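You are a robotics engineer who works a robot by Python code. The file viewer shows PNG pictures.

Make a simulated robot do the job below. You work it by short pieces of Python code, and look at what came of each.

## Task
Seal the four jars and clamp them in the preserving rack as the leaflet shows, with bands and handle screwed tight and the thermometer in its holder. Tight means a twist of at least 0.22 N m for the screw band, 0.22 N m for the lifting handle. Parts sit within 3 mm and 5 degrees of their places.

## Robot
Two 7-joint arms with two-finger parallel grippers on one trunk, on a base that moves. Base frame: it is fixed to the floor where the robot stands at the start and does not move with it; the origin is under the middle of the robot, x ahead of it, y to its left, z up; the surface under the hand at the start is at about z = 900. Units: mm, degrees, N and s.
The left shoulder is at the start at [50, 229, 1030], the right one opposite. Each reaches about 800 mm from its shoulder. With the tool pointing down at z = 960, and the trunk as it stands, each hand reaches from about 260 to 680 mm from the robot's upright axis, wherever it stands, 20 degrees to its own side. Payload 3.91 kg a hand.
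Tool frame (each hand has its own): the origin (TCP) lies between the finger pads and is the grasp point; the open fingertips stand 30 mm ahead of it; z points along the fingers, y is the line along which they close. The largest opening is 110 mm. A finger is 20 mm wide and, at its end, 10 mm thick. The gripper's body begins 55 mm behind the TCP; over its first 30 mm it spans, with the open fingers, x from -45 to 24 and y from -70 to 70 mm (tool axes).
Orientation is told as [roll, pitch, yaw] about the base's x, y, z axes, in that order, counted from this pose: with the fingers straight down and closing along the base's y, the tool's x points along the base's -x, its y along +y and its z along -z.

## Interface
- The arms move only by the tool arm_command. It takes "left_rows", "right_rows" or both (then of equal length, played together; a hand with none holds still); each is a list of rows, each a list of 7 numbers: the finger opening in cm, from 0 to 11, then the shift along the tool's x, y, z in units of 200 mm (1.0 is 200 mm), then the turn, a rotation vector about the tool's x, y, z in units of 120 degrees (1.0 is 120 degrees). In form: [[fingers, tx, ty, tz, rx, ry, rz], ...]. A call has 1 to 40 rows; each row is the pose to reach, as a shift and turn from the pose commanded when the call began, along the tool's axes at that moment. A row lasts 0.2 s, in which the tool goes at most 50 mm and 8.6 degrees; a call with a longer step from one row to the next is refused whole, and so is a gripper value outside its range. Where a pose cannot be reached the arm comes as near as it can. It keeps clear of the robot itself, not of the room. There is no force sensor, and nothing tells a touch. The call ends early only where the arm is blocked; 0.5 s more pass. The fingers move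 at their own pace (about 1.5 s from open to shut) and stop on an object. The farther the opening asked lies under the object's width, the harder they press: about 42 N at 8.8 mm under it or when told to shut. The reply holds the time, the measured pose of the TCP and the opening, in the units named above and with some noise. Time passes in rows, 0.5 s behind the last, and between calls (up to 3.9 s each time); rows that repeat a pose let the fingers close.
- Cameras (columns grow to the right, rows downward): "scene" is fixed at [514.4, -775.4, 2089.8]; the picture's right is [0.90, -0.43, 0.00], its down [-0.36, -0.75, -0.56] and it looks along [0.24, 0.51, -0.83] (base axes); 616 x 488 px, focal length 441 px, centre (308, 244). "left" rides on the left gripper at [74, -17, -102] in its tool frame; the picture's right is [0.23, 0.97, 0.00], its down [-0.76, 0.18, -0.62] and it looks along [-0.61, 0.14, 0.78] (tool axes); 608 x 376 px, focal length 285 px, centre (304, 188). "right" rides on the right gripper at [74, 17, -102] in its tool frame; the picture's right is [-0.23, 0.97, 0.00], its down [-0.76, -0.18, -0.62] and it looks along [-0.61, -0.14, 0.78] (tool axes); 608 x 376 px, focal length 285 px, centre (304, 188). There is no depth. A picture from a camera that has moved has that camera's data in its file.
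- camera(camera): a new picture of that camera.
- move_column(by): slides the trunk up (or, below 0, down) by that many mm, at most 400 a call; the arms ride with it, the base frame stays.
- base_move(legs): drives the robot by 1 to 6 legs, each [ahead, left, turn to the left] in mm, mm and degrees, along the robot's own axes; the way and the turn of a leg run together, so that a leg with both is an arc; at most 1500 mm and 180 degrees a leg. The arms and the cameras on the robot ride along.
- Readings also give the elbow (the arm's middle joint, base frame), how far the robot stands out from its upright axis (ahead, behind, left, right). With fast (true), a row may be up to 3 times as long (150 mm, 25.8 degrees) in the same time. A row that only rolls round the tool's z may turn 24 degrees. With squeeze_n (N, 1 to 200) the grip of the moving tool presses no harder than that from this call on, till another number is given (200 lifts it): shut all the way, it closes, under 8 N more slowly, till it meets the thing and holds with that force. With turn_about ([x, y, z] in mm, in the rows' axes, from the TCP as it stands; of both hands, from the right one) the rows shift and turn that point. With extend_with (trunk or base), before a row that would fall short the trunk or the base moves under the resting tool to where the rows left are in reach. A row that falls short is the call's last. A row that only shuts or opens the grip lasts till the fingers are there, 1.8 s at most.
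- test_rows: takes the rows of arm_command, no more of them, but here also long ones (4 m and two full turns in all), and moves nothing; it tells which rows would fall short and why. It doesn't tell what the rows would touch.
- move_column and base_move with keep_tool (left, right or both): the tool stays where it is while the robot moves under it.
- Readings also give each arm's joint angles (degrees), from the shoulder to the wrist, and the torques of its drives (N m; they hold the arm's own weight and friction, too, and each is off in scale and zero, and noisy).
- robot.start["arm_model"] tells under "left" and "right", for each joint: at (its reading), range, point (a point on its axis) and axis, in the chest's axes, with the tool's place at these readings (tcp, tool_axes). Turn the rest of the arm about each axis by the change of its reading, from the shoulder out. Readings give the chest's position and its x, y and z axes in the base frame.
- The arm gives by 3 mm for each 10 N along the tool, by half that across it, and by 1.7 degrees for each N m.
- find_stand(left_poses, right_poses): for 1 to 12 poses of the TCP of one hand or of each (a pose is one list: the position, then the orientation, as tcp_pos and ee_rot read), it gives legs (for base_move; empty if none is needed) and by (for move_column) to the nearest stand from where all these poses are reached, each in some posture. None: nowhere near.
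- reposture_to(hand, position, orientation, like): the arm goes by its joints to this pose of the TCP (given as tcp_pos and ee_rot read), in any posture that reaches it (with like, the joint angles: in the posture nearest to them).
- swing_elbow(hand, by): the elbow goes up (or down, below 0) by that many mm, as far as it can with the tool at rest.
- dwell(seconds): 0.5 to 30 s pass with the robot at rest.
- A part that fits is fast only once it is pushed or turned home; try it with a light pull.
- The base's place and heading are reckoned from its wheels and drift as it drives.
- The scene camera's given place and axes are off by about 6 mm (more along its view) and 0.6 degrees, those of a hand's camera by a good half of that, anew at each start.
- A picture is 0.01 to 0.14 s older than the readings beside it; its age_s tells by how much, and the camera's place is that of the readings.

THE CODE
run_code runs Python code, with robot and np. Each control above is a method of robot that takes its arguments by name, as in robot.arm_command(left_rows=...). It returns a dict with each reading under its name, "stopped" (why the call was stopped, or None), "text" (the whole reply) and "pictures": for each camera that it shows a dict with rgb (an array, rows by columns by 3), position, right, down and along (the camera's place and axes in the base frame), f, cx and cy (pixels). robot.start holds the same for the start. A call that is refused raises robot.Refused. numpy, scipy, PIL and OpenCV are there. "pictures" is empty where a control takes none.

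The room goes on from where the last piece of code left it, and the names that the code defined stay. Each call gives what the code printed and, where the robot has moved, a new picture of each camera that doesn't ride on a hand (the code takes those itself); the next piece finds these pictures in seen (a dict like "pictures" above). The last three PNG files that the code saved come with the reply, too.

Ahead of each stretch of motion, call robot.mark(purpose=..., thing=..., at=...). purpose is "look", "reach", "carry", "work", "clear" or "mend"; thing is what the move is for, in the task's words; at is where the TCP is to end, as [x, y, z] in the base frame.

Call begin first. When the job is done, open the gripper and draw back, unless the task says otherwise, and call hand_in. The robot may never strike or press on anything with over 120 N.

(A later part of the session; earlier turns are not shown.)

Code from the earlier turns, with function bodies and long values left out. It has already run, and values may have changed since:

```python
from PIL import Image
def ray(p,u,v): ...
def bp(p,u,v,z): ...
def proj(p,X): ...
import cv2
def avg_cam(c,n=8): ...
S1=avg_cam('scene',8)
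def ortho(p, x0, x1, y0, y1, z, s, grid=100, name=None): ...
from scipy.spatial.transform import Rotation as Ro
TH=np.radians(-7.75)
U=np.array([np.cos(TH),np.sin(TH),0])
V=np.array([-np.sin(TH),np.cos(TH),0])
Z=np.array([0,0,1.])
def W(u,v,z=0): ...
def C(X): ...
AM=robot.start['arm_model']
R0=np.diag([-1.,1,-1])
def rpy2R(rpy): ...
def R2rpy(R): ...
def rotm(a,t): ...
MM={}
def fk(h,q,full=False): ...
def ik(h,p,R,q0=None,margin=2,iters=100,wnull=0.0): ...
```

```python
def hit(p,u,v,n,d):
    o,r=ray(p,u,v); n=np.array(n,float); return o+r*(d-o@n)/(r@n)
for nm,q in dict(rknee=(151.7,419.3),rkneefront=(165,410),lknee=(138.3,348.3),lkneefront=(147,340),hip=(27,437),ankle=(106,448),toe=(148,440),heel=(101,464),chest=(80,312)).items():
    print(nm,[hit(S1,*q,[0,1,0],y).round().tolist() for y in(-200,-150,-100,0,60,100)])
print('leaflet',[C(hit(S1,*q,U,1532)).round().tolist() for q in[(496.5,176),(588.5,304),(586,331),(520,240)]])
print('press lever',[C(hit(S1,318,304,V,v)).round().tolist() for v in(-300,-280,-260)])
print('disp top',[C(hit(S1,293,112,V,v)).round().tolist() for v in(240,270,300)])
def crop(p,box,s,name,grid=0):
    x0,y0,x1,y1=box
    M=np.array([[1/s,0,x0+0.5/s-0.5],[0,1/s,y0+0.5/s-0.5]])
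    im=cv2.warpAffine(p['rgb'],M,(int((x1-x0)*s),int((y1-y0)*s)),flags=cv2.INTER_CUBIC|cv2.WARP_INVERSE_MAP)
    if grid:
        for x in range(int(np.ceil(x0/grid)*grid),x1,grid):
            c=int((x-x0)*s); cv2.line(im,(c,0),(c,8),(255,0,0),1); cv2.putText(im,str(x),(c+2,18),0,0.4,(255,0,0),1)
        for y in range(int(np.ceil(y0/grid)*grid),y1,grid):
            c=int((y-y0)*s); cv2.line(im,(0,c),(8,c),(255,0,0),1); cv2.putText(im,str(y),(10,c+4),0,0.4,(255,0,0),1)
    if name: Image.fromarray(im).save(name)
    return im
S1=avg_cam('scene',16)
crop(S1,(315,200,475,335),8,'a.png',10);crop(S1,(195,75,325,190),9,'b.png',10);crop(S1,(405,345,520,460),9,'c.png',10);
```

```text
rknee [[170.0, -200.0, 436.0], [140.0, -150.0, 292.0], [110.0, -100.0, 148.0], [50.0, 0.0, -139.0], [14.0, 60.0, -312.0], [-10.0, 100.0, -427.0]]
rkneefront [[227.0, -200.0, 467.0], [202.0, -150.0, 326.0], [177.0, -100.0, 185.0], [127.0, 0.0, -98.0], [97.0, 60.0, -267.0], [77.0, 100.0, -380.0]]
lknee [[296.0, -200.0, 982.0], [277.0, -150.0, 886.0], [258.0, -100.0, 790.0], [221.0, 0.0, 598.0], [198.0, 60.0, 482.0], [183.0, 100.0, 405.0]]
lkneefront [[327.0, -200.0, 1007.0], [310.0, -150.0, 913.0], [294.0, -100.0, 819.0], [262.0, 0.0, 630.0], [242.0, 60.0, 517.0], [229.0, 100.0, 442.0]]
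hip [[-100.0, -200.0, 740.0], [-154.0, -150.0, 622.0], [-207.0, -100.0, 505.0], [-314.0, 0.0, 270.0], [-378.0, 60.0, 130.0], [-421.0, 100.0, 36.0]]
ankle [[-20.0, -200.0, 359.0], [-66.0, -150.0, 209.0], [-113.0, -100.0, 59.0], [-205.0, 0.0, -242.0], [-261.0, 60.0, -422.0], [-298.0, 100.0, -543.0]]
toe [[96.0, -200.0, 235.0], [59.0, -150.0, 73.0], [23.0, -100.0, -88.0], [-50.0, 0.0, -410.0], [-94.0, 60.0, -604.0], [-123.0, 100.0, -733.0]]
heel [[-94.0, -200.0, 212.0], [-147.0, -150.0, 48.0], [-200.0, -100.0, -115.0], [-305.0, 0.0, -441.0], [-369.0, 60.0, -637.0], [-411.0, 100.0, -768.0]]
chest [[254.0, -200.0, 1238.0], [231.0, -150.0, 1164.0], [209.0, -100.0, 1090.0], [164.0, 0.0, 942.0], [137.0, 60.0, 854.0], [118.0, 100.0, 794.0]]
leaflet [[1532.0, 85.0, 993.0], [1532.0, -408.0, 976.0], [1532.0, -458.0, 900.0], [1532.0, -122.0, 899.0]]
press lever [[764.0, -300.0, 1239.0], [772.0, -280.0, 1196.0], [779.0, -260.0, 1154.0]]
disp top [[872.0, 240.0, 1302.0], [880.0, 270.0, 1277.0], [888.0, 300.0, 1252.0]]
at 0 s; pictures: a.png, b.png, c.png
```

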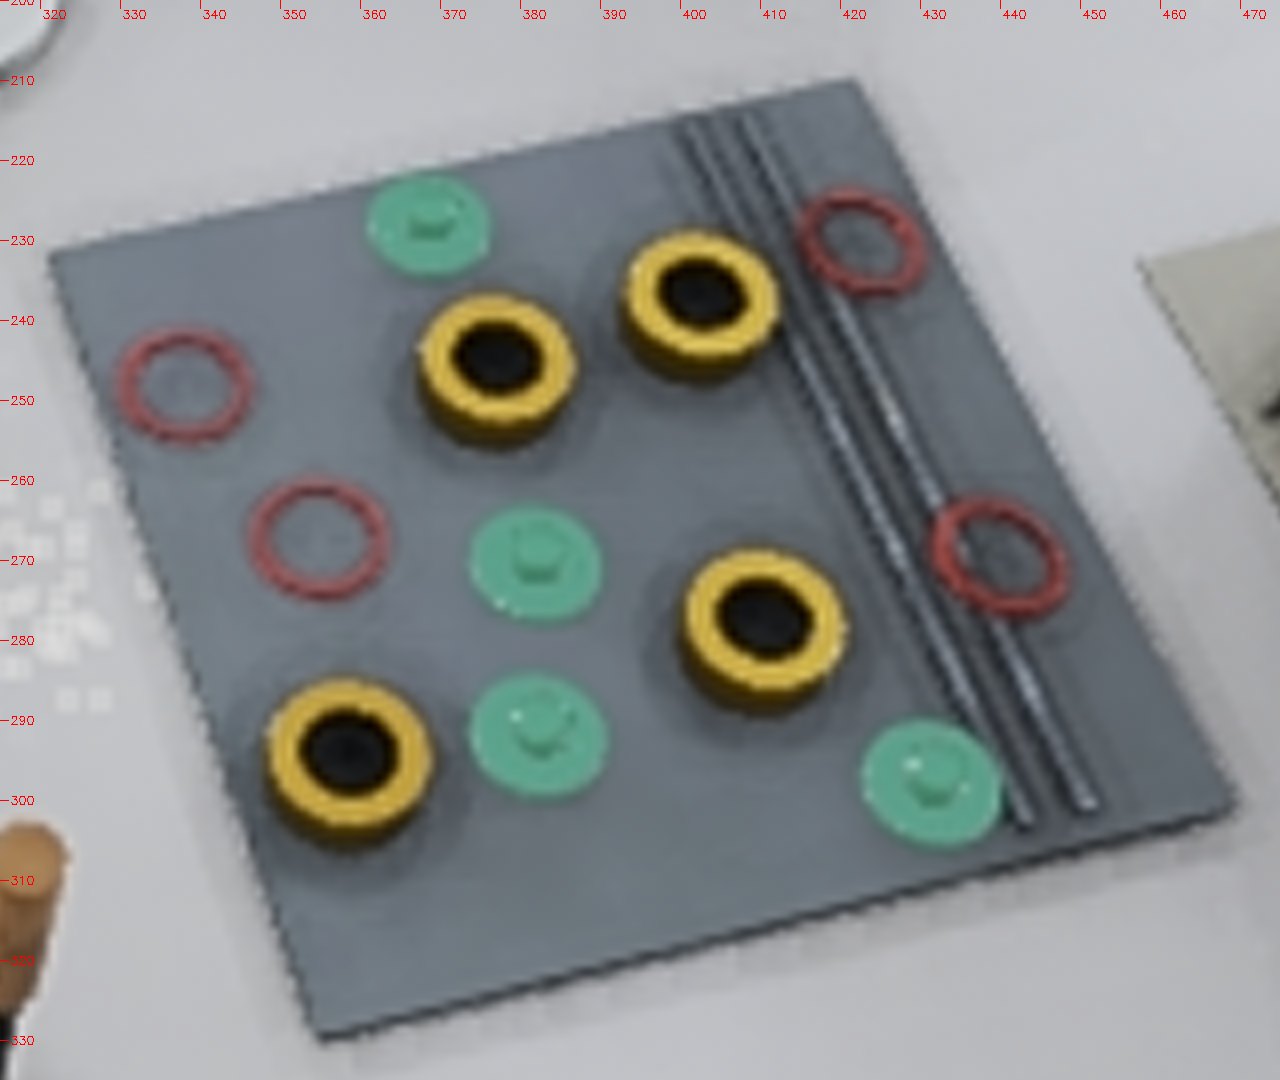

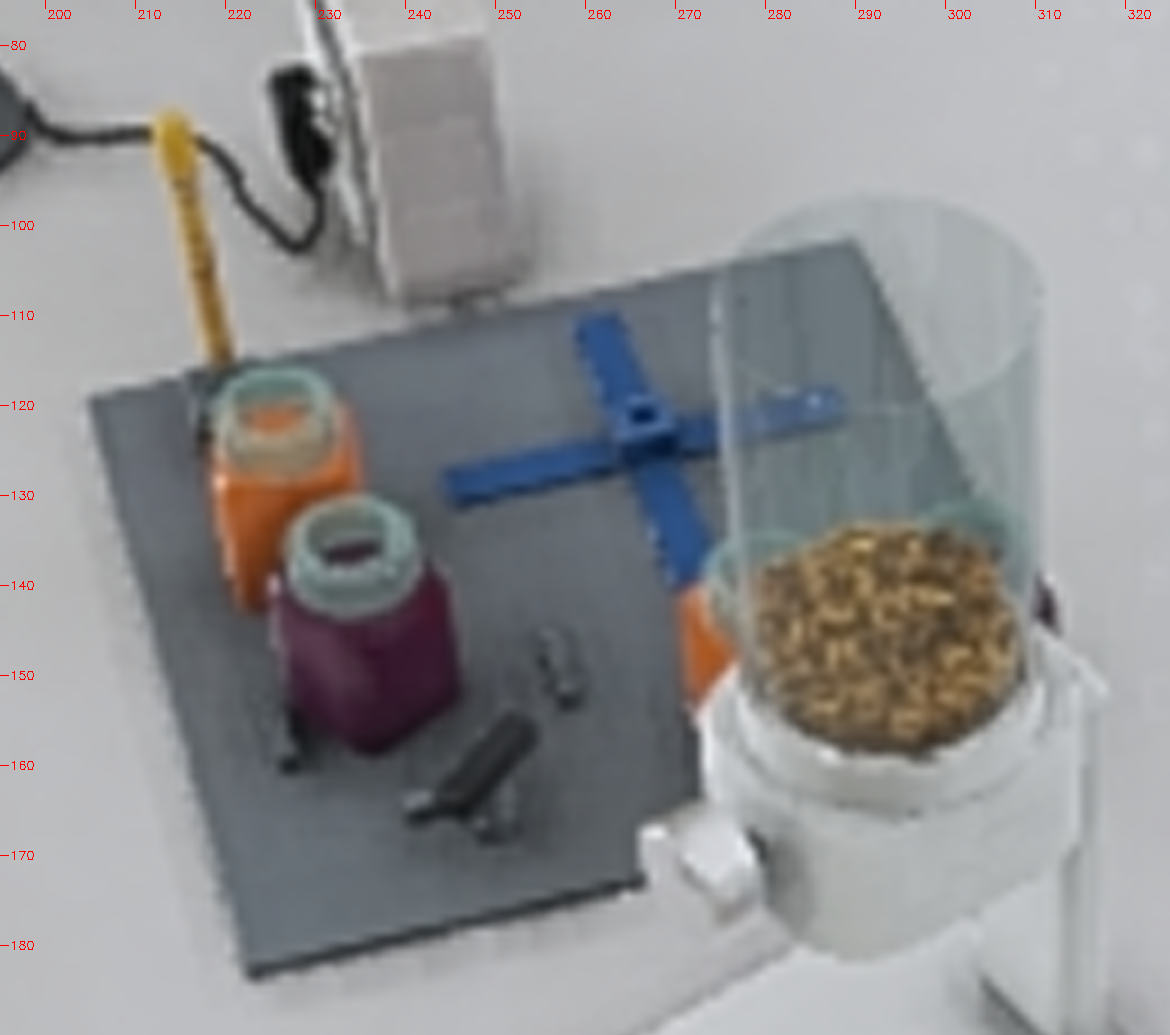

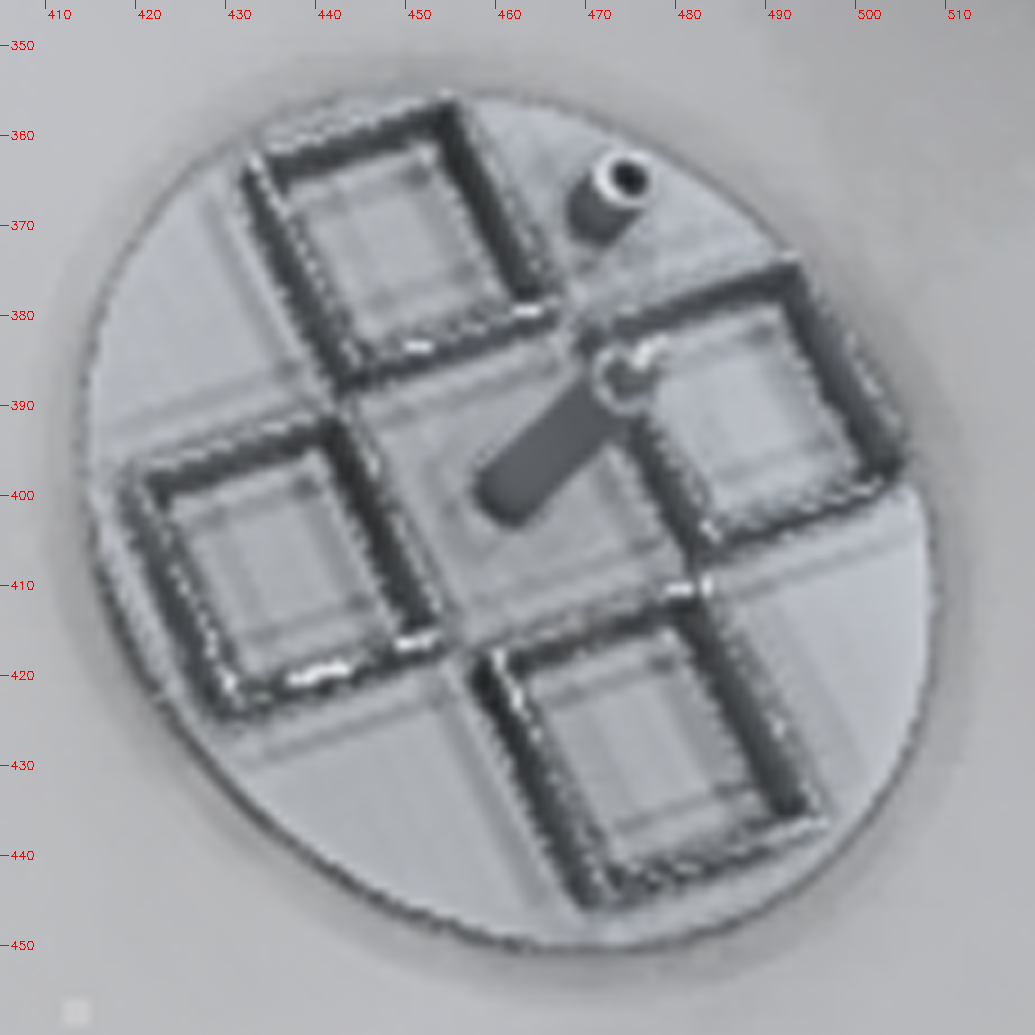

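```python
print(C(hit(S1,588.5,304,V,-458)).round(),C(hit(S1,496.5,176,V,-38)).round())
for q in[(458,233),(527,349),(586,331),(476,251),(515,323),(520,240),(565,312),(514,210),(565,284)]: print(q,C(bp(S1,*q,903)).round())
print(C(hit(S1,514,210,V,-122)).round(),C(hit(S1,565,284,V,-362)).round())
crop(S1,(440,160,616,360),6,'a.png',10)
for nm,(u,v) in dict(a=(1500,-700),b=(1400,-600),c=(1500,-300),d=(1100,-700),e=(1100,-600),f=(1100,-450),g=(800,-450),h=(600,-450)).items():
    for yaw in (-8,82,172):
      for hand in('left','right'):
        r=robot.find_stand(**{hand+'_poses':[list(W(u,v,1000))+[0,0,yaw]]})
        if r['legs'] is not None:
            L=np.array(r['legs']).sum(0) if len(r['legs']) else np.zeros(3)
            print(nm,yaw,hand,r['legs'],r['by'],C(L[:2]).round())
```

```text
[1373. -458. 1169.] [1388.  -38. 1165.]
(458, 233) [1349.  -37.  903.]
(527, 349) [1338. -454.  903.]
(586, 331) [1530. -459.  903.]
(476, 251) [1369. -118.  903.]
(515, 323) [1349. -375.  903.]
(520, 240) [1529. -124.  903.]
(565, 312) [1509. -389.  903.]
(514, 210) [1580.   -8.  903.]
(565, 284) [1568. -309.  903.]
[1421. -122. 1099.] [1438. -362. 1064.]
a -8 left [[900.0, -1200.0, 0.0]] 0.0 [ 1054. -1068.]
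a -8 right [[900.0, -1200.0, 0.0], [0.0, 0.0, 60.0]] 0.0 [ 1054. -1068.]
a 82 left [[900.0, -1200.0, 0.0]] 0.0 [ 1054. -1068.]
a 82 right [[900.0, -1200.0, 0.0], [0.0, 0.0, 60.0]] 0.0 [ 1054. -1068.]
a 172 left [[900.0, -1200.0, 0.0]] 0.0 [ 1054. -1068.]
a 172 right [[900.0, -1200.0, 0.0], [0.0, 0.0, 60.0]] 0.0 [ 1054. -1068.]
b -8 left [[900.0, -1200.0, 0.0]] 0.0 [ 1054. -1068.]
b -8 right [[825.0, -1200.0, 0.0], [0.0, 0.0, 90.0]] 0.0 [  979. -1078.]
b 82 left [[900.0, -1200.0, 0.0]] 0.0 [ 1054. -1068.]
b 82 right [[825.0, -1200.0, 0.0], [0.0, 0.0, 90.0]] 0.0 [  979. -1078.]
b 172 left [[900.0, -1200.0, 0.0]] 0.0 [ 1054. -1068.]
b 172 right [[825.0, -1200.0, 0.0], [0.0, 0.0, 90.0]] 0.0 [  979. -1078.]
c -8 left [[1125.0, -1200.0, 0.0]] 100.0 [ 1277. -1037.]
c 82 left [[1125.0, -1200.0, 0.0]] 100.0 [ 1277. -1037.]
c 172 left [[1125.0, -1200.0, 0.0]] 100.0 [ 1277. -1037.]
d -8 left [[525.0, -1050.0, 0.0]] 0.0 [ 662. -970.]
d -8 right [[525.0, -1050.0, 0.0], [0.0, 0.0, 30.0]] 100.0 [ 662. -970.]
d 82 left [[525.0, -1050.0, 0.0]] 0.0 [ 662. -970.]
d 82 right [[525.0, -1050.0, 0.0], [0.0, 0.0, 30.0]] 100.0 [ 662. -970.]
d 172 left [[525.0, -1050.0, 0.0]] 0.0 [ 662. -970.]
d 172 right [[525.0, -1050.0, 0.0], [0.0, 0.0, 30.0]] 100.0 [ 662. -970.]
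e -8 left [[525.0, -1050.0, 0.0]] 0.0 [ 662. -970.]
e -8 right [[525.0, -1050.0, 0.0], [0.0, 0.0, 60.0]] 0.0 [ 662. -970.]
e 82 left [[525.0, -1050.0, 0.0]] 0.0 [ 662. -970.]
e 82 right [[525.0, -1050.0, 0.0], [0.0, 0.0, 60.0]] 0.0 [ 662. -970.]
e 172 left [[525.0, -1050.0, 0.0]] 0.0 [ 662. -970.]
e 172 right [[525.0, -1050.0, 0.0], [0.0, 0.0, 60.0]] 0.0 [ 662. -970.]
f -8 left [[675.0, -1125.0, 0.0]] 0.0 [  821. -1024.]
f -8 right [[525.0, -1050.0, 0.0], [0.0, 0.0, 90.0]] 100.0 [ 662. -970.]
f 82 left [[675.0, -1125.0, 0.0]] 0.0 [  821. -1024.]
f 82 right [[525.0, -1050.0, 0.0], [0.0, 0.0, 90.0]] 100.0 [ 662. -970.]
f 172 left [[675.0, -1125.0, 0.0]] 0.0 [  821. -1024.]
f 172 right [[525.0, -1050.0, 0.0], [0.0, 0.0, 90.0]] 100.0 [ 662. -970.]
g -8 left [[75.0, -450.0, 0.0], [0.0, 0.0, -60.0]] 100.0 [ 135. -436.]
g -8 right [[75.0, -300.0, 0.0], [0.0, 0.0, 30.0]] 100.0 [ 115. -287.]
g 82 left [[75.0, -450.0, 0.0], [0.0, 0.0, -60.0]] 100.0 [ 135. -436.]
g 82 right [[75.0, -300.0, 0.0], [0.0, 0.0, 30.0]] 100.0 [ 115. -287.]
g 172 left [[75.0, -450.0, 0.0], [0.0, 0.0, -60.0]] 100.0 [ 135. -436.]
g 172 right [[75.0, -300.0, 0.0], [0.0, 0.0, 30.0]] 100.0 [ 115. -287.]
h -8 left [[75.0, -450.0, 0.0], [0.0, 0.0, -15.0]] 0.0 [ 135. -436.]
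h -8 right [[75.0, -75.0, 0.0]] 0.0 [ 84. -64.]
h 82 left [[75.0, -450.0, 0.0], [0.0, 0.0, -15.0]] 0.0 [ 135. -436.]
h 82 right [[75.0, -75.0, 0.0]] 0.0 [ 84. -64.]
h 172 left [[75.0, -450.0, 0.0], [0.0, 0.0, -15.0]] 0.0 [ 135. -436.]
h 172 right [[75.0, -75.0, 0.0]] 0.0 [ 84. -64.]
at 0 s; pictures: scene, a.png
```

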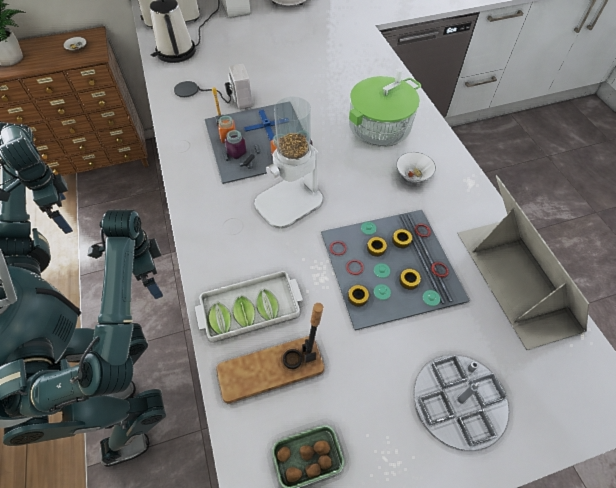

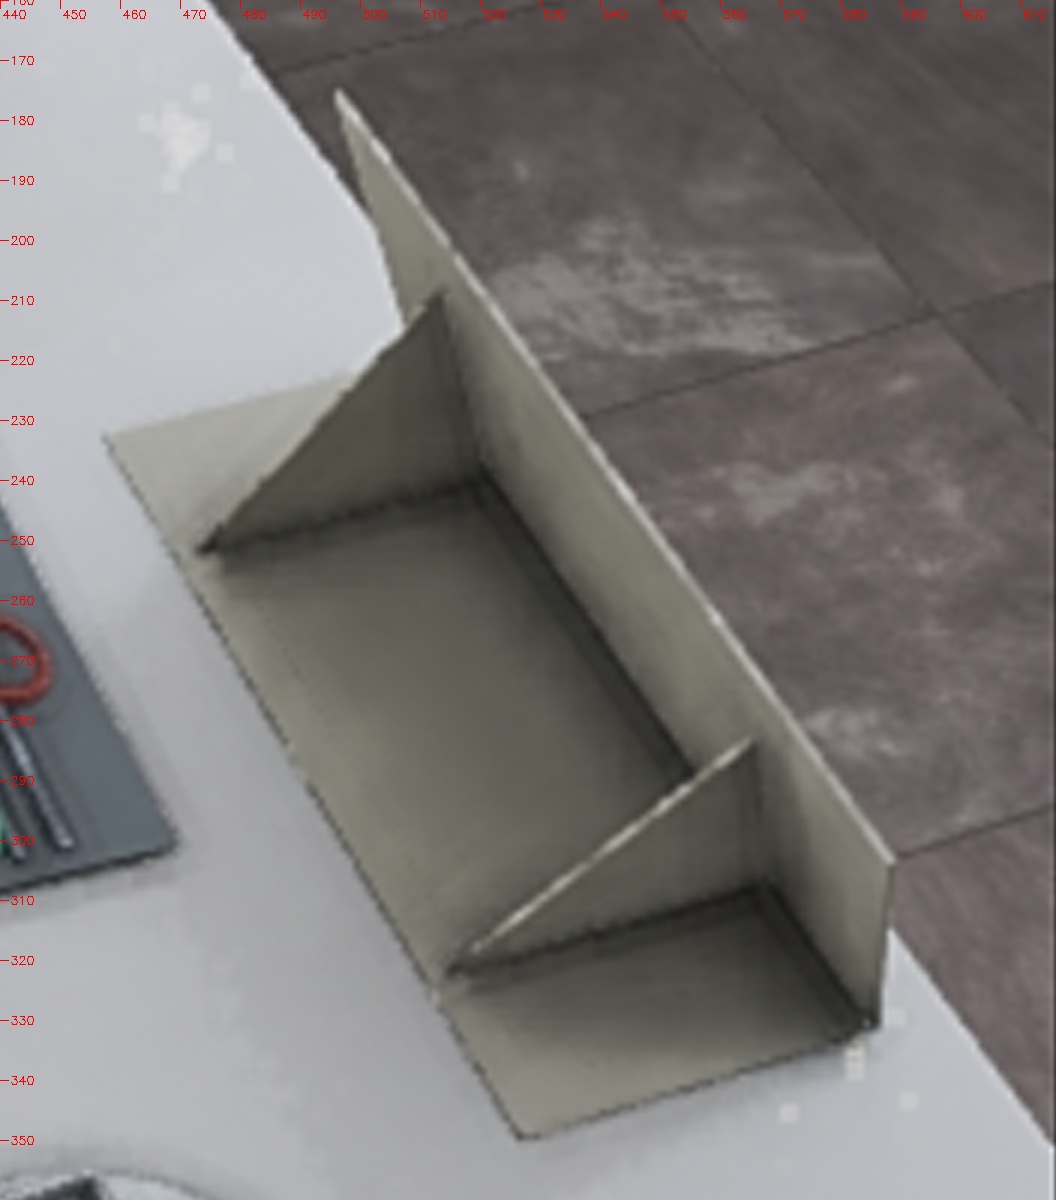

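```python
PR=avg_cam('right',4); PL=avg_cam('left',4)
for q in[(0,107),(300,76),(607,42)]: print(q,C(bp(PR,*q,900)).round())
for q in[(0,76),(42,62),(107,36),(150,18)]: print(q,C(hit(PR,*q,U,480)).round())
print(C(bp(PR,150,18,0)).round(),C(bp(PR,37,306,900)).round(),C(bp(PR,0,285,900)).round())
ortho(PR,200,1400,-1400,400,900,0.7,100,'o.png');
Image.fromarray(PR['rgb']).resize((1824,1128),Image.LANCZOS).save('a.png')
```

```text
(0, 107) [ 451. -468.  900.]
(300, 76) [449. -62. 900.]
(607, 42) [445. 299. 900.]
(0, 76) [ 480. -781.  577.]
(42, 62) [ 480. -761.  465.]
(107, 36) [ 480. -775.  121.]
(150, 18) [ 480. -806. -317.]
[ 451. -654.    0.] [ 936. -764.  900.] [ 842. -786.  900.]
at 0 s; pictures: o.png, a.png
```

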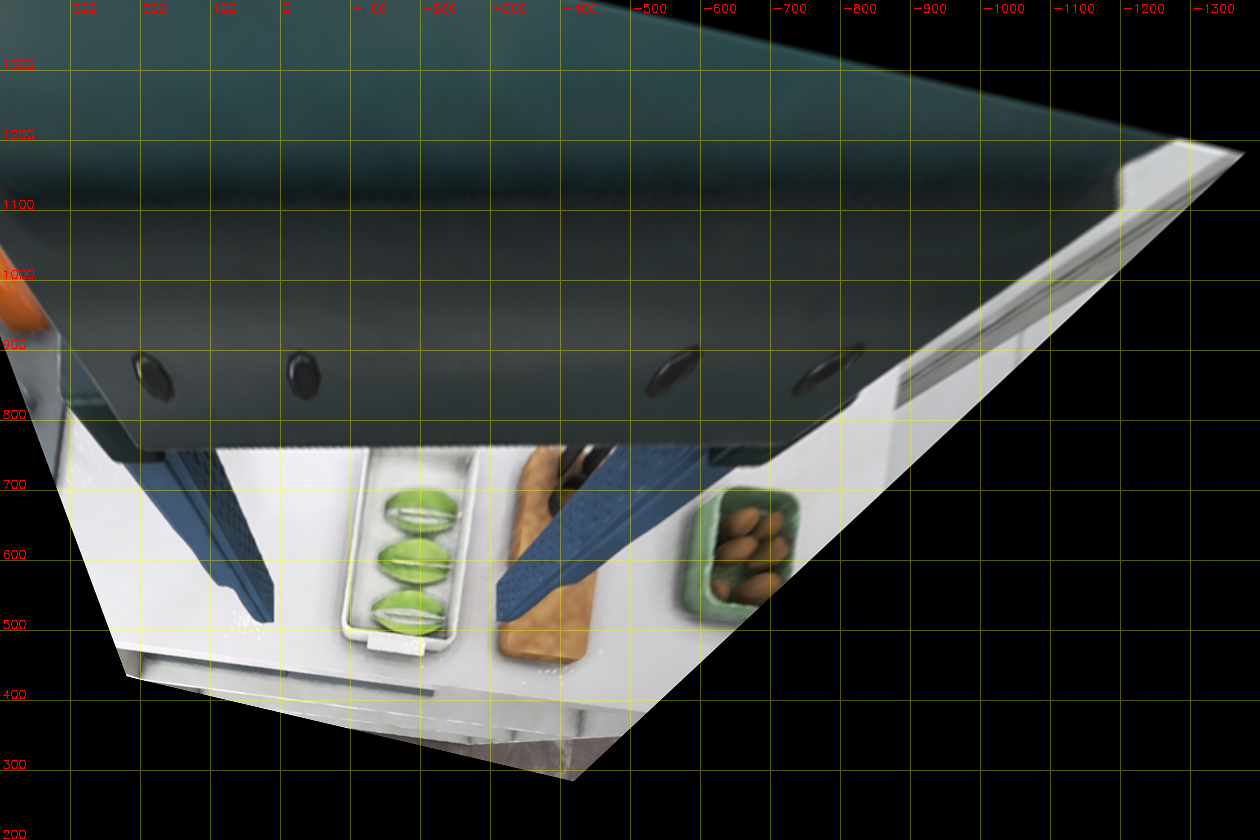

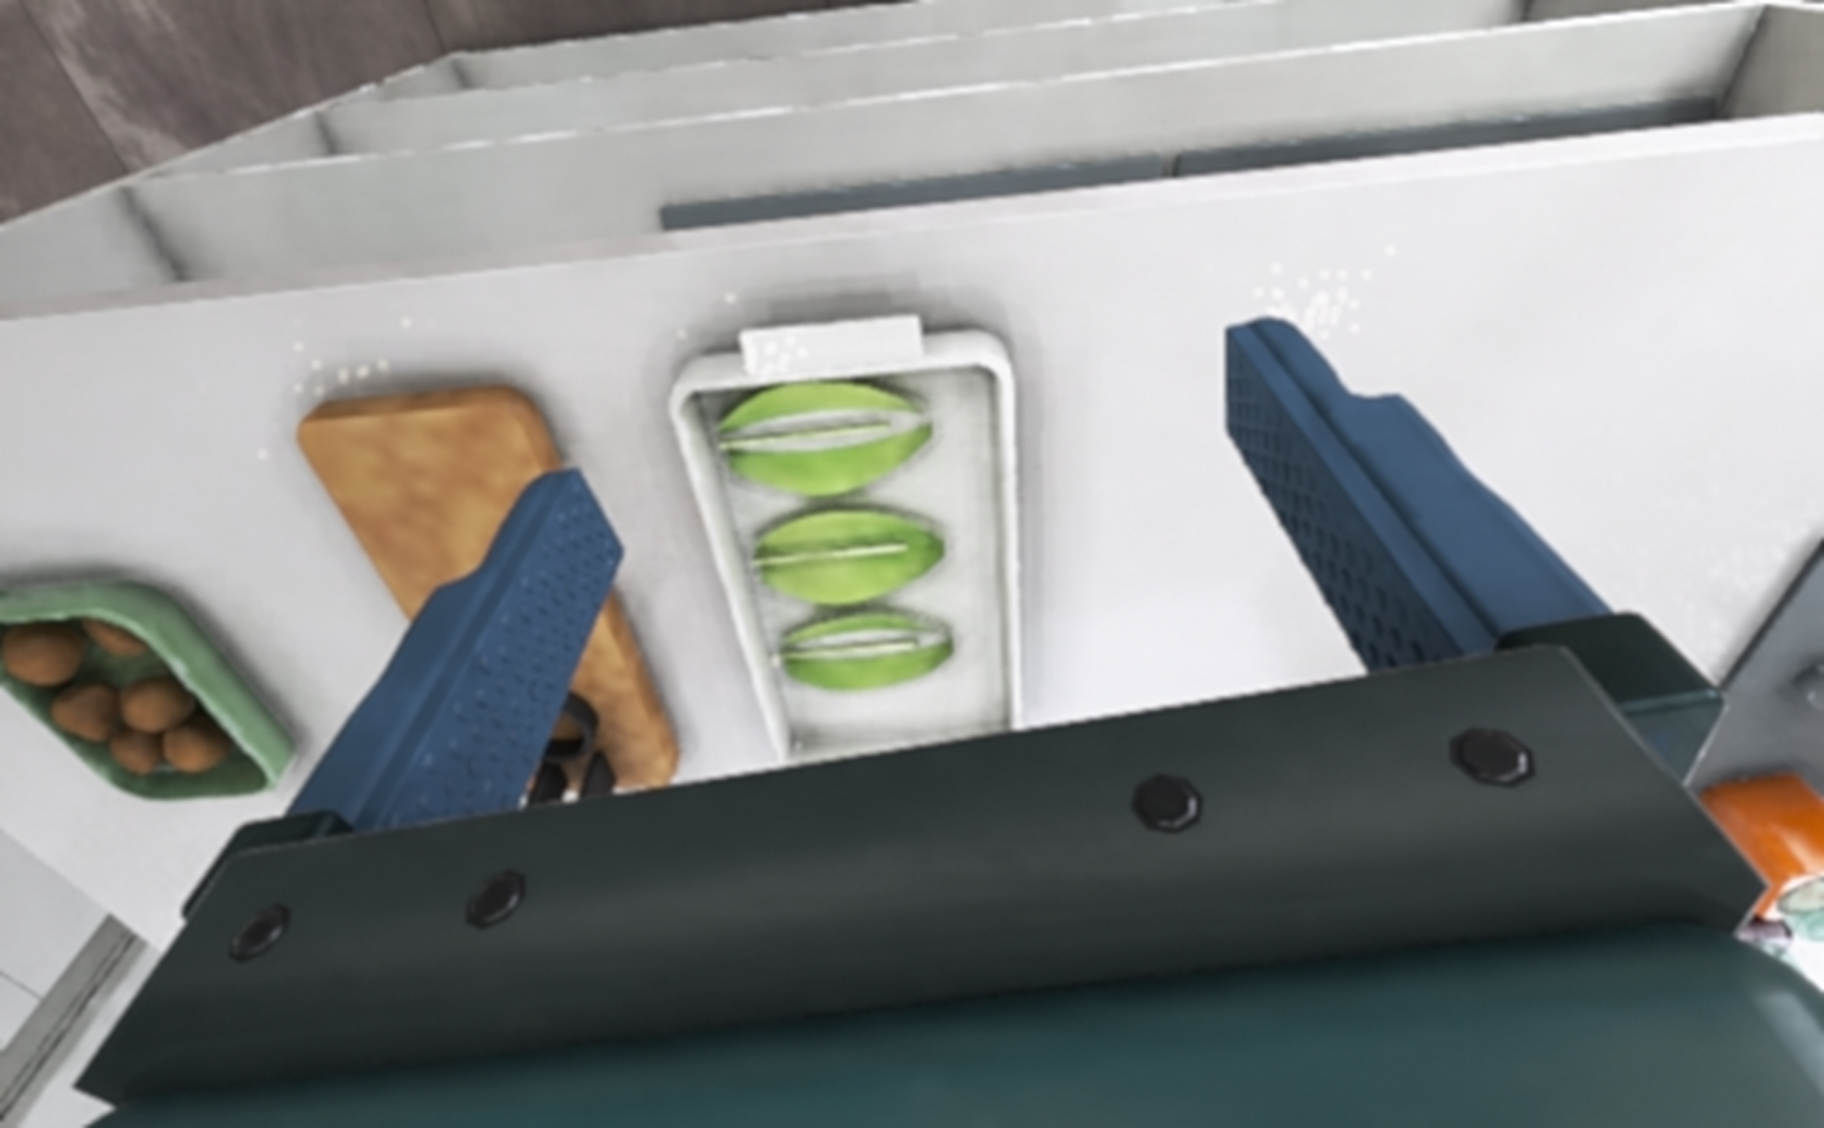

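```python
r=robot.camera(camera='left'); print(r.keys(), r['text'])
for (x,y) in [(400,-700),(400,-1000),(300,-1200),(300,-1400),(400,-1500),(600,-1500),(800,-1600),(400,-1800),(1200,-1500),(1500,-1400),(1600,-1000)]:
    r=robot.find_stand(left_poses=[[x,y+200,1200,0,0,0]],right_poses=[[x,y-200,1200,0,0,0]])
    if r['legs'] is not None:
        L=np.array(r['legs']).sum(0) if len(r['legs']) else np.zeros(3)
        print((x,y),r['legs'],r['by'],C(L[:2]).round())
    else: print((x,y),None)
print([C(bp(PR,*q,0)).round() for q in [(46,312),(10,362)]])
```

```text
dict_keys(['stopped', 'text', 'taken', 'pictures']) taken
(400, -700) [[75.0, -375.0, 0.0]] 200.0 [ 125. -361.]
(400, -1000) [[0.0, -825.0, 0.0]] 100.0 [ 111. -817.]
(300, -1200) [[75.0, -825.0, 0.0]] 200.0 [ 186. -807.]
(300, -1400) [[150.0, -1050.0, 0.0]] 100.0 [  290. -1020.]
(400, -1500) [[150.0, -1125.0, 0.0]] 200.0 [  300. -1094.]
(600, -1500) [[375.0, -1125.0, 0.0]] 200.0 [  523. -1064.]
(800, -1600) [[675.0, -1200.0, 0.0], [0.0, 0.0, -15.0]] 100.0 [  831. -1098.]
(400, -1800) None
(1200, -1500) [[975.0, -1200.0, 0.0]] 100.0 [ 1128. -1058.]
(1500, -1400) [[1050.0, -1200.0, 0.0]] 200.0 [ 1202. -1047.]
(1600, -1000) [[1125.0, -1200.0, 0.0]] 200.0 [ 1277. -1037.]
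[array([ 2505., -2514.,     0.]), array([ 3491., -3627.,     0.])]
at 0 s; pictures: scene
```

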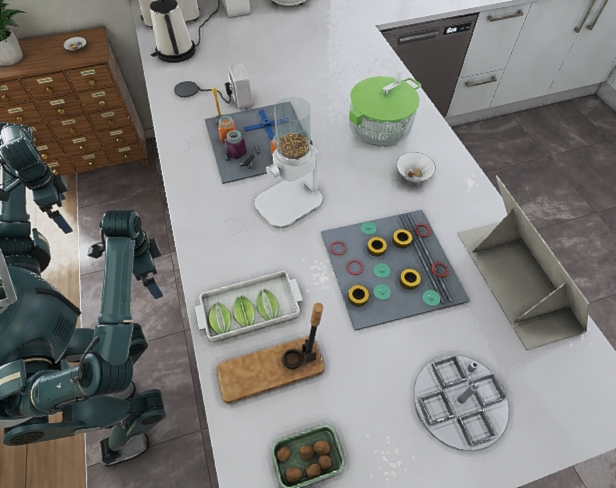

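```python
ST=dict(robot.start)
def upd(r):
    for k,v in r.items():
        if k not in('pictures',): ST[k]=v
    if r.get('stopped'): print('STOPPED:',r['stopped'])
    return r
def pose(h): return np.array(ST[h+'_tcp_pos'],float),rpy2R(ST[h+'_ee_rot'])
def basepose(): return np.array(ST['robot x, y, heading'],float)
def chest(): return np.array(ST['chest position'],float),Ro.from_matrix(np.array(ST['chest axes']).T).as_matrix()
def legs_for(wps,start=None):
    # wps: (u,v,heading in counter frame)
    x,y,h=basepose() if start is None else start
    out=[]
    for u,v,hh in wps:
        X=W(u,v); H=hh+np.degrees(TH); dth=(H-h+180)%360-180
        t=np.radians(dth); c,s=np.cos(np.radians(h)),np.sin(np.radians(h))
        d=np.array([[c,s],[-s,c]])@(X[:2]-[x,y])
        Vm=np.eye(2) if abs(t)<1e-6 else np.array([[np.sin(t),-(1-np.cos(t))],[1-np.cos(t),np.sin(t)]])/t
        a=np.linalg.solve(Vm,d); out.append([round(float(a[0]),1),round(float(a[1]),1),round(float(dth),2)])
        x,y,h=X[0],X[1],H
    return out
def status():
    b=basepose(); print('t',ST['time'],'base uvh',C(b[:2]).round(1),round((b[2]-np.degrees(TH)+180)%360-180,2),'chest z',ST['chest position'][2],'out',ST['stands out'])
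    for h in('left','right'):
        p,R=pose(h); print(' ',h,C(p).round(1),R2rpy(Rz(7.75)@R).round(1),'w',ST[h+'_width'],'q',ST[h+'_joint angles'])
def Rz(a): return rotm([0,0,1.],np.radians(a))
def drive(wps,**kw):
    L=legs_for(wps); print('legs',L)
    r=upd(robot.base_move(legs=L,**kw)); status(); return r
def shot(h,name=None,n=4,s=2):
    p=avg_cam(h,n)
    if name: Image.fromarray(p['rgb']).resize((608*s,376*s),Image.BICUBIC).save(name)
    return p
robot.mark(purpose='look',thing='leaflet',at=[1680,-520,1180])
r=drive([(60,-850,7.75),(400,-1180,7.75),(1150,-1180,20)])
print(r['text'])
PL=shot('left','l.png');PR=shot('right','r.png')
```

```text
legs [[-59.5, -849.6, -0.2], [292.4, -372.8, 0.0], [729.5, -180.2, 12.25]]
t 14.8 base uvh [ 1145.4 -1144.5] 20.95 chest z 1030.6 out [448.0, 295.0, 469.0, 406.0]
  left [1321.2 -915.  1201.7] [-0.1  0.  21.2] w 109.9 q [148.7, 38.6, -86.3, 101.1, -32.5, 115.2, -101.8]
  right [ 1560.2 -1102.1  1163.7] [ 0.1 -0.1 20.8] w 109.8 q [129.7, 25.0, -85.6, 79.9, -55.5, 115.2, -115.5]
time: 14.8
left_tcp_pos: [1185.7, -1084.8, 1201.7]
left_ee_rot: [-0.1, 0.0, 13.5]
left_width: 109.9
left_joint angles: [148.7, 38.6, -86.3, 101.1, -32.5, 115.2, -101.8]
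left_joint torques: [6.79, -1.86, 2.94, -3.48, -0.02, 0.0, 0.03]
left_elbow: [1065.3, -852.9, 1248.7]
right_tcp_pos: [1397.3, -1302.4, 1163.7]
right_ee_rot: [0.1, -0.1, 13.0]
right_width: 109.8
right_joint angles: [129.7, 25.0, -85.6, 79.9, -55.5, 115.2, -115.5]
right_joint torques: [11.75, -0.01, 3.93, -2.26, 0.03, 0.05, 0.05]
right_elbow: [1322.3, -1560.4, 1216.0]
trunk travel left (down, up): [-250.0, 253.0]
robot x, y, heading: [980.6, -1288.5, 13.2]
stands out: [448.0, 295.0, 469.0, 406.0]
chest position: [981.4, -1288.4, 1030.6]
chest axes: [[0.9731, 0.2302, -0.0002], [-0.2302, 0.9731, -0.0001], [0.0002, 0.0001, 1.0]]
at 15 s; pictures: scene, l.png, r.png
```

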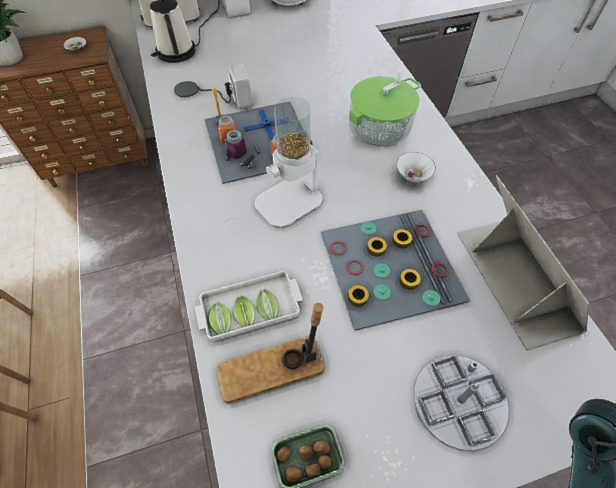

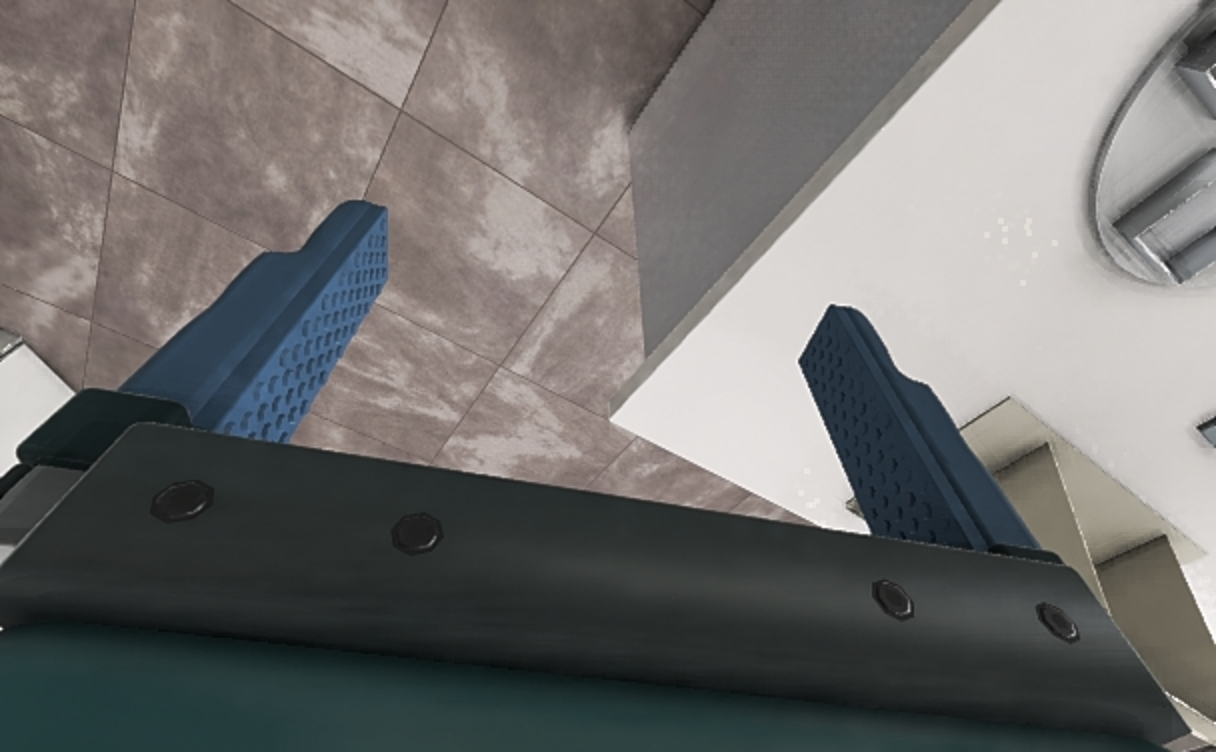

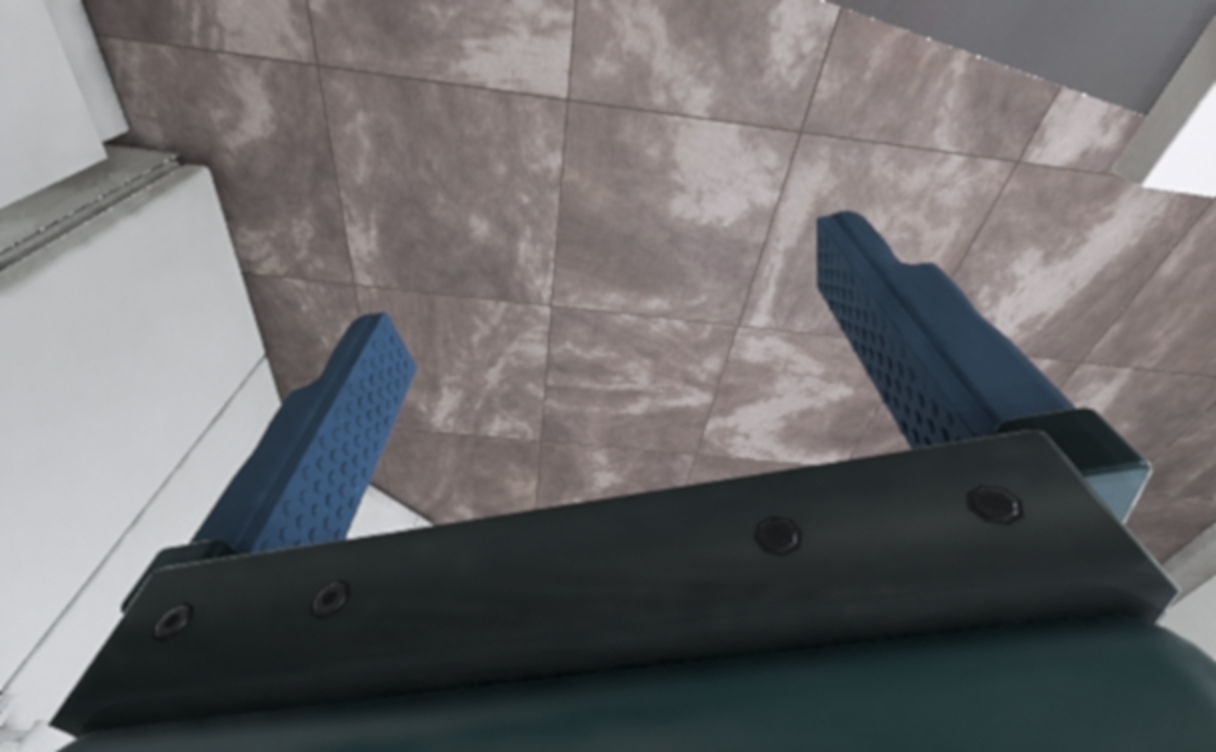

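```python
def orthoC(p,u0,u1,v0,v1,z,s,grid=100,name=None):
    us=np.arange(u1,u0,-1/s); vs=np.arange(v1,v0,-1/s)
    A,B=np.meshgrid(us,vs,indexing='ij')
    X=A[...,None]*U+B[...,None]*V+Z*z
    uv=(proj(p,X)-0.5).astype(np.float32)
    bad=((X-p['position'])@p['along'])<1; uv[bad]=-100
    im=np.ascontiguousarray(cv2.remap(p['rgb'],uv[...,0],uv[...,1],cv2.INTER_CUBIC))
    if grid:
        ov=im.copy()
        for x in np.arange(np.ceil(u0/grid)*grid,u1,grid):
            r=int(round((u1-x)*s)); cv2.line(ov,(0,r),(im.shape[1],r),(255,255,0),1)
            for I in(im,ov): cv2.putText(I,str(int(x)),(2,r-2),0,0.4,(255,0,0),1)
        for y in np.arange(np.ceil(v0/grid)*grid,v1,grid):
            c=int(round((v1-y)*s)); cv2.line(ov,(c,0),(c,im.shape[0]),(255,255,0),1)
            for I in(im,ov): cv2.putText(I,str(int(y)),(c+2,12),0,0.4,(255,0,0),1)
        im=cv2.addWeighted(ov,0.3,im,0.7,0)
    if name: Image.fromarray(im).save(name)
    return im
orthoC(PR,1200,3600,-2400,400,0,0.4,200,'a.png')
for q in[(48,15),(64,66),(53,72),(104,84),(140,200),(185,243),(217,262)]: print(q,C(bp(PR,*q,0)).round(),C(bp(PR,*q,60)).round())
print('corner',C(bp(PL,305,209,900)).round(),C(bp(PR,571,93,900)).round(),C(bp(PL,500,0,900)).round(),C(bp(PL,315,63,0)).round(),C(bp(PL,356,0,0)).round())
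print('stand',C(bp(PL,505,198,903)).round(),C(bp(PL,424,252,903)).round())
```

```text
(48, 15) [ 1777. -2065.     0.] [ 1763. -2020.    60.]
(64, 66) [ 1967. -2076.     0.] [ 1944. -2031.    60.]
(53, 72) [ 1999. -2133.     0.] [ 1975. -2085.    60.]
(104, 84) [ 2023. -1931.     0.] [ 1998. -1892.    60.]
(140, 200) [ 2706. -1924.     0.] [ 2648. -1885.    60.]
(185, 243) [ 3064. -1708.     0.] [ 2989. -1680.    60.]
(217, 262) [ 3244. -1506.     0.] [ 3161. -1487.    60.]
corner [1567. -747.  900.] [1571. -751.  900.] [1159. -746.  900.] [1520. -726.    0.] [1245. -730.    0.]
stand [1333. -459.  903.] [1523. -461.  903.]
at 15 s; pictures: a.png
```

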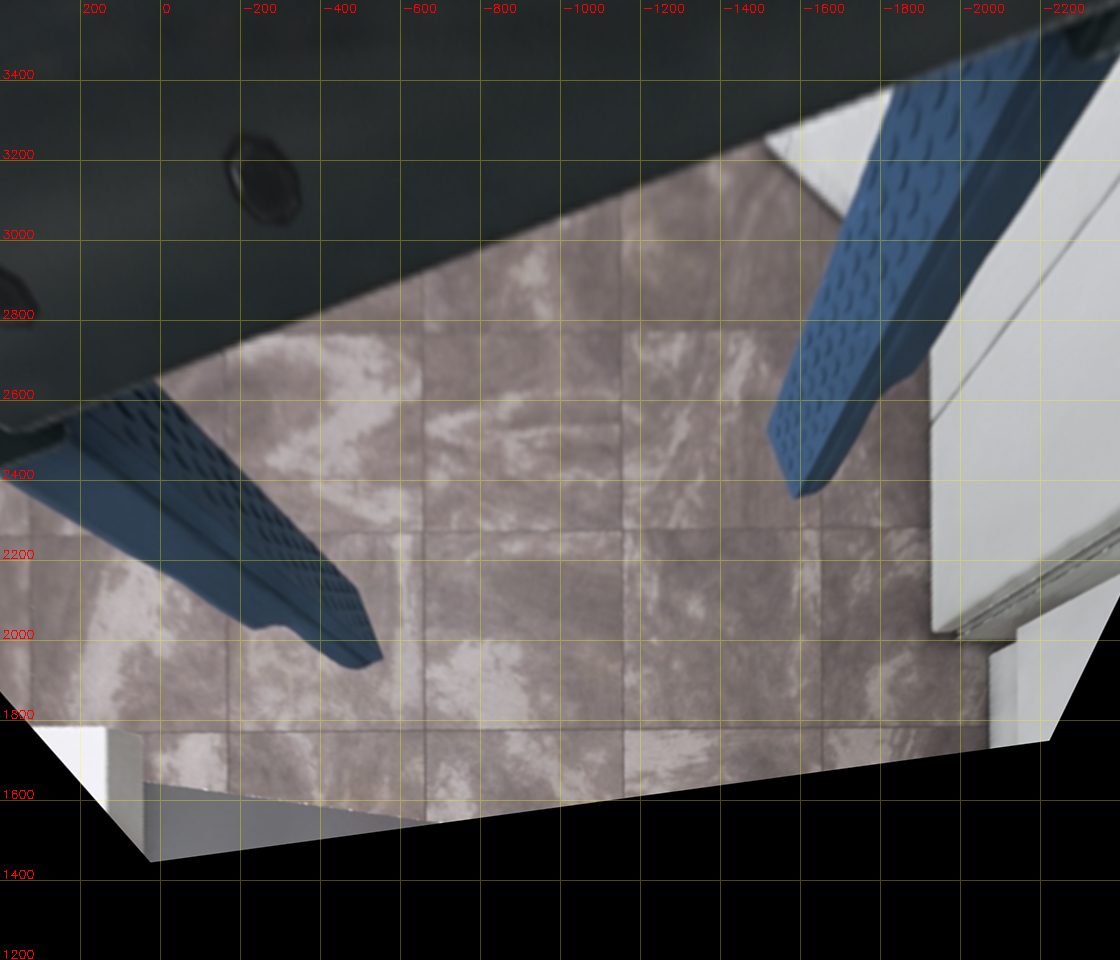

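```python
from scipy.spatial.transform import Slerp
RC=Rz(-7.75)
def RT(roll=0,pitch=0,yaw=0): return RC@rpy2R([roll,pitch,yaw])   # orientation given in counter frame
CMD={}
def interp(p0,R0_,w0,wps,step=45.,astep=8.0,rollstep=None):
    # wps: list of dict(p,R,w,step,n); piecewise linear
    out=[]; p,R,w=p0,R0_,w0
    for wp in wps:
        p1=np.asarray(wp.get('p',p),float); R1=wp.get('R',R); w1=wp.get('w',w)
        rv=Ro.from_matrix(R.T@R1).as_rotvec()
        n=int(max(1,wp.get('n',1),np.ceil(np.linalg.norm(p1-p)/wp.get('step',step)),np.ceil(np.degrees(np.linalg.norm(rv))/wp.get('astep',astep))))
        for i in range(1,n+1):
            t=i/n; out.append((p+(p1-p)*t,R@Ro.from_rotvec(rv*t).as_matrix(),w1))
        p,R,w=p1,R1,w1
    return out
def torows(p0,R0_,traj):
    rows=[]; prev=np.zeros(3)
    for p,R,w in traj:
        rv=Ro.from_matrix(R0_.T@R).as_rotvec(); a=np.linalg.norm(rv)
        if a>1e-6:
            alt=rv*(a-2*np.pi)/a
            if np.linalg.norm(alt-prev)<np.linalg.norm(rv-prev): rv=alt
        prev=rv
        rows.append([float(np.clip(w/10,0,11))]+[float(x) for x in R0_.T@(p-p0)/200]+[float(x) for x in np.degrees(rv)/120])
    return rows
WID={'left':110,'right':110}
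def plan(sync=True,**kw):
    T={};S={}
    for h,wps in kw.items():
        p0,R0_=pose(h) if (sync or h not in CMD) else CMD[h]
        S[h]=(p0,R0_); T[h]=wps if (len(wps) and isinstance(wps[0],tuple)) else interp(p0,R0_,WID[h],wps)
    n=max(len(t) for t in T.values())
    for h in T: T[h]=T[h]+[T[h][-1]]*(n-len(T[h]))
    return S,T,n
def test(sync=True,**kw):
    S,T,n=plan(sync,**kw)
    r=robot.test_rows(**{h+'_rows':torows(*S[h],T[h][:40]) for h in T}); print(n,'rows:',r['text']); return r
def go(sync=True,opts={},quiet=False,**kw):
    S,T,n=plan(sync,**kw)
    for i in range(0,n,40):
        r=upd(robot.arm_command(**{h+'_rows':torows(*S[h],T[h][i:i+40]) for h in T},**opts))
        for h in T:
            p,R,w=T[h][i:i+40][-1]; S[h]=(p,R); CMD[h]=(p,R); WID[h]=w
        if r.get('stopped'): break
    for h in T:
        p,R=pose(h); e=p-CMD[h][0]; er=np.degrees(Ro.from_matrix(R@CMD[h][1].T).as_rotvec())
        if not quiet: print(h,'n',n,'t',ST['time'],'at',C(p).round(1),'err',C(e).round(1),C(er).round(2),'w',ST[h+'_width'],'q',ST[h+'_joint angles'],'cz',ST['chest position'][2])
    return r
r=drive([(1650,-1130,60),(1930,-720,115)])
test(left=[dict(p=W(1585,-250,1150),R=RT(0,-39,180))])
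```

```text
legs [[401.0, -322.7, 39.05], [438.5, -272.2, 55.0]]
t 21.1 base uvh [1923.1 -703. ] 115.95 chest z 1030.1 out [448.0, 295.0, 469.0, 406.0]
  left [1680.9 -547.1 1200.6] [-1.000e-01 -2.000e-01  1.162e+02] w 109.9 q [148.7, 38.6, -86.3, 101.1, -32.5, 115.2, -101.8]
  right [1846.2 -294.6 1163.3] [  0.    0.  115.8] w 109.8 q [129.7, 25.0, -85.6, 79.9, -55.5, 115.2, -115.5]
10 rows: every row is in reach
at 21 s; pictures: scene
```

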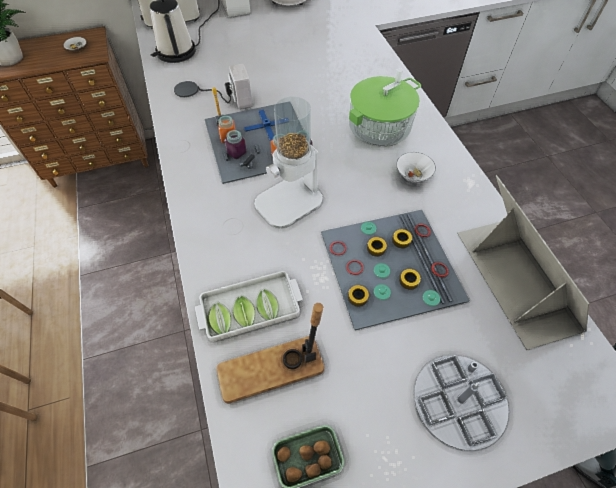

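```python
robot.mark(purpose='look',thing='leaflet',at=W(1590,-250,1150).tolist())
pr,Rr=pose('right')
go(left=[dict(p=W(1590,-250,1150),R=RT(0,-39,180),n=10)],right=[dict(p=W(1990,-330,1163),n=10)])
PL=shot('left','l.png',n=8,s=3)
```

```text
left n 10 t 23.6 at [1589.4 -251.1 1149.9] err [-0.6 -1.1 -0.1] [-0.31  0.    0.2 ] w 109.9 q [134.8, -5.2, -124.4, 47.5, -72.7, 107.0, -82.2] cz 1031.5
right n 10 t 23.6 at [1990.1 -329.3 1163.9] err [0.1 0.7 0.9] [-0.04  0.09  0.  ] w 109.8 q [148.3, 49.0, -98.9, 102.6, -42.9, 114.6, -118.5] cz 1031.5
at 24 s; pictures: scene, l.png
```

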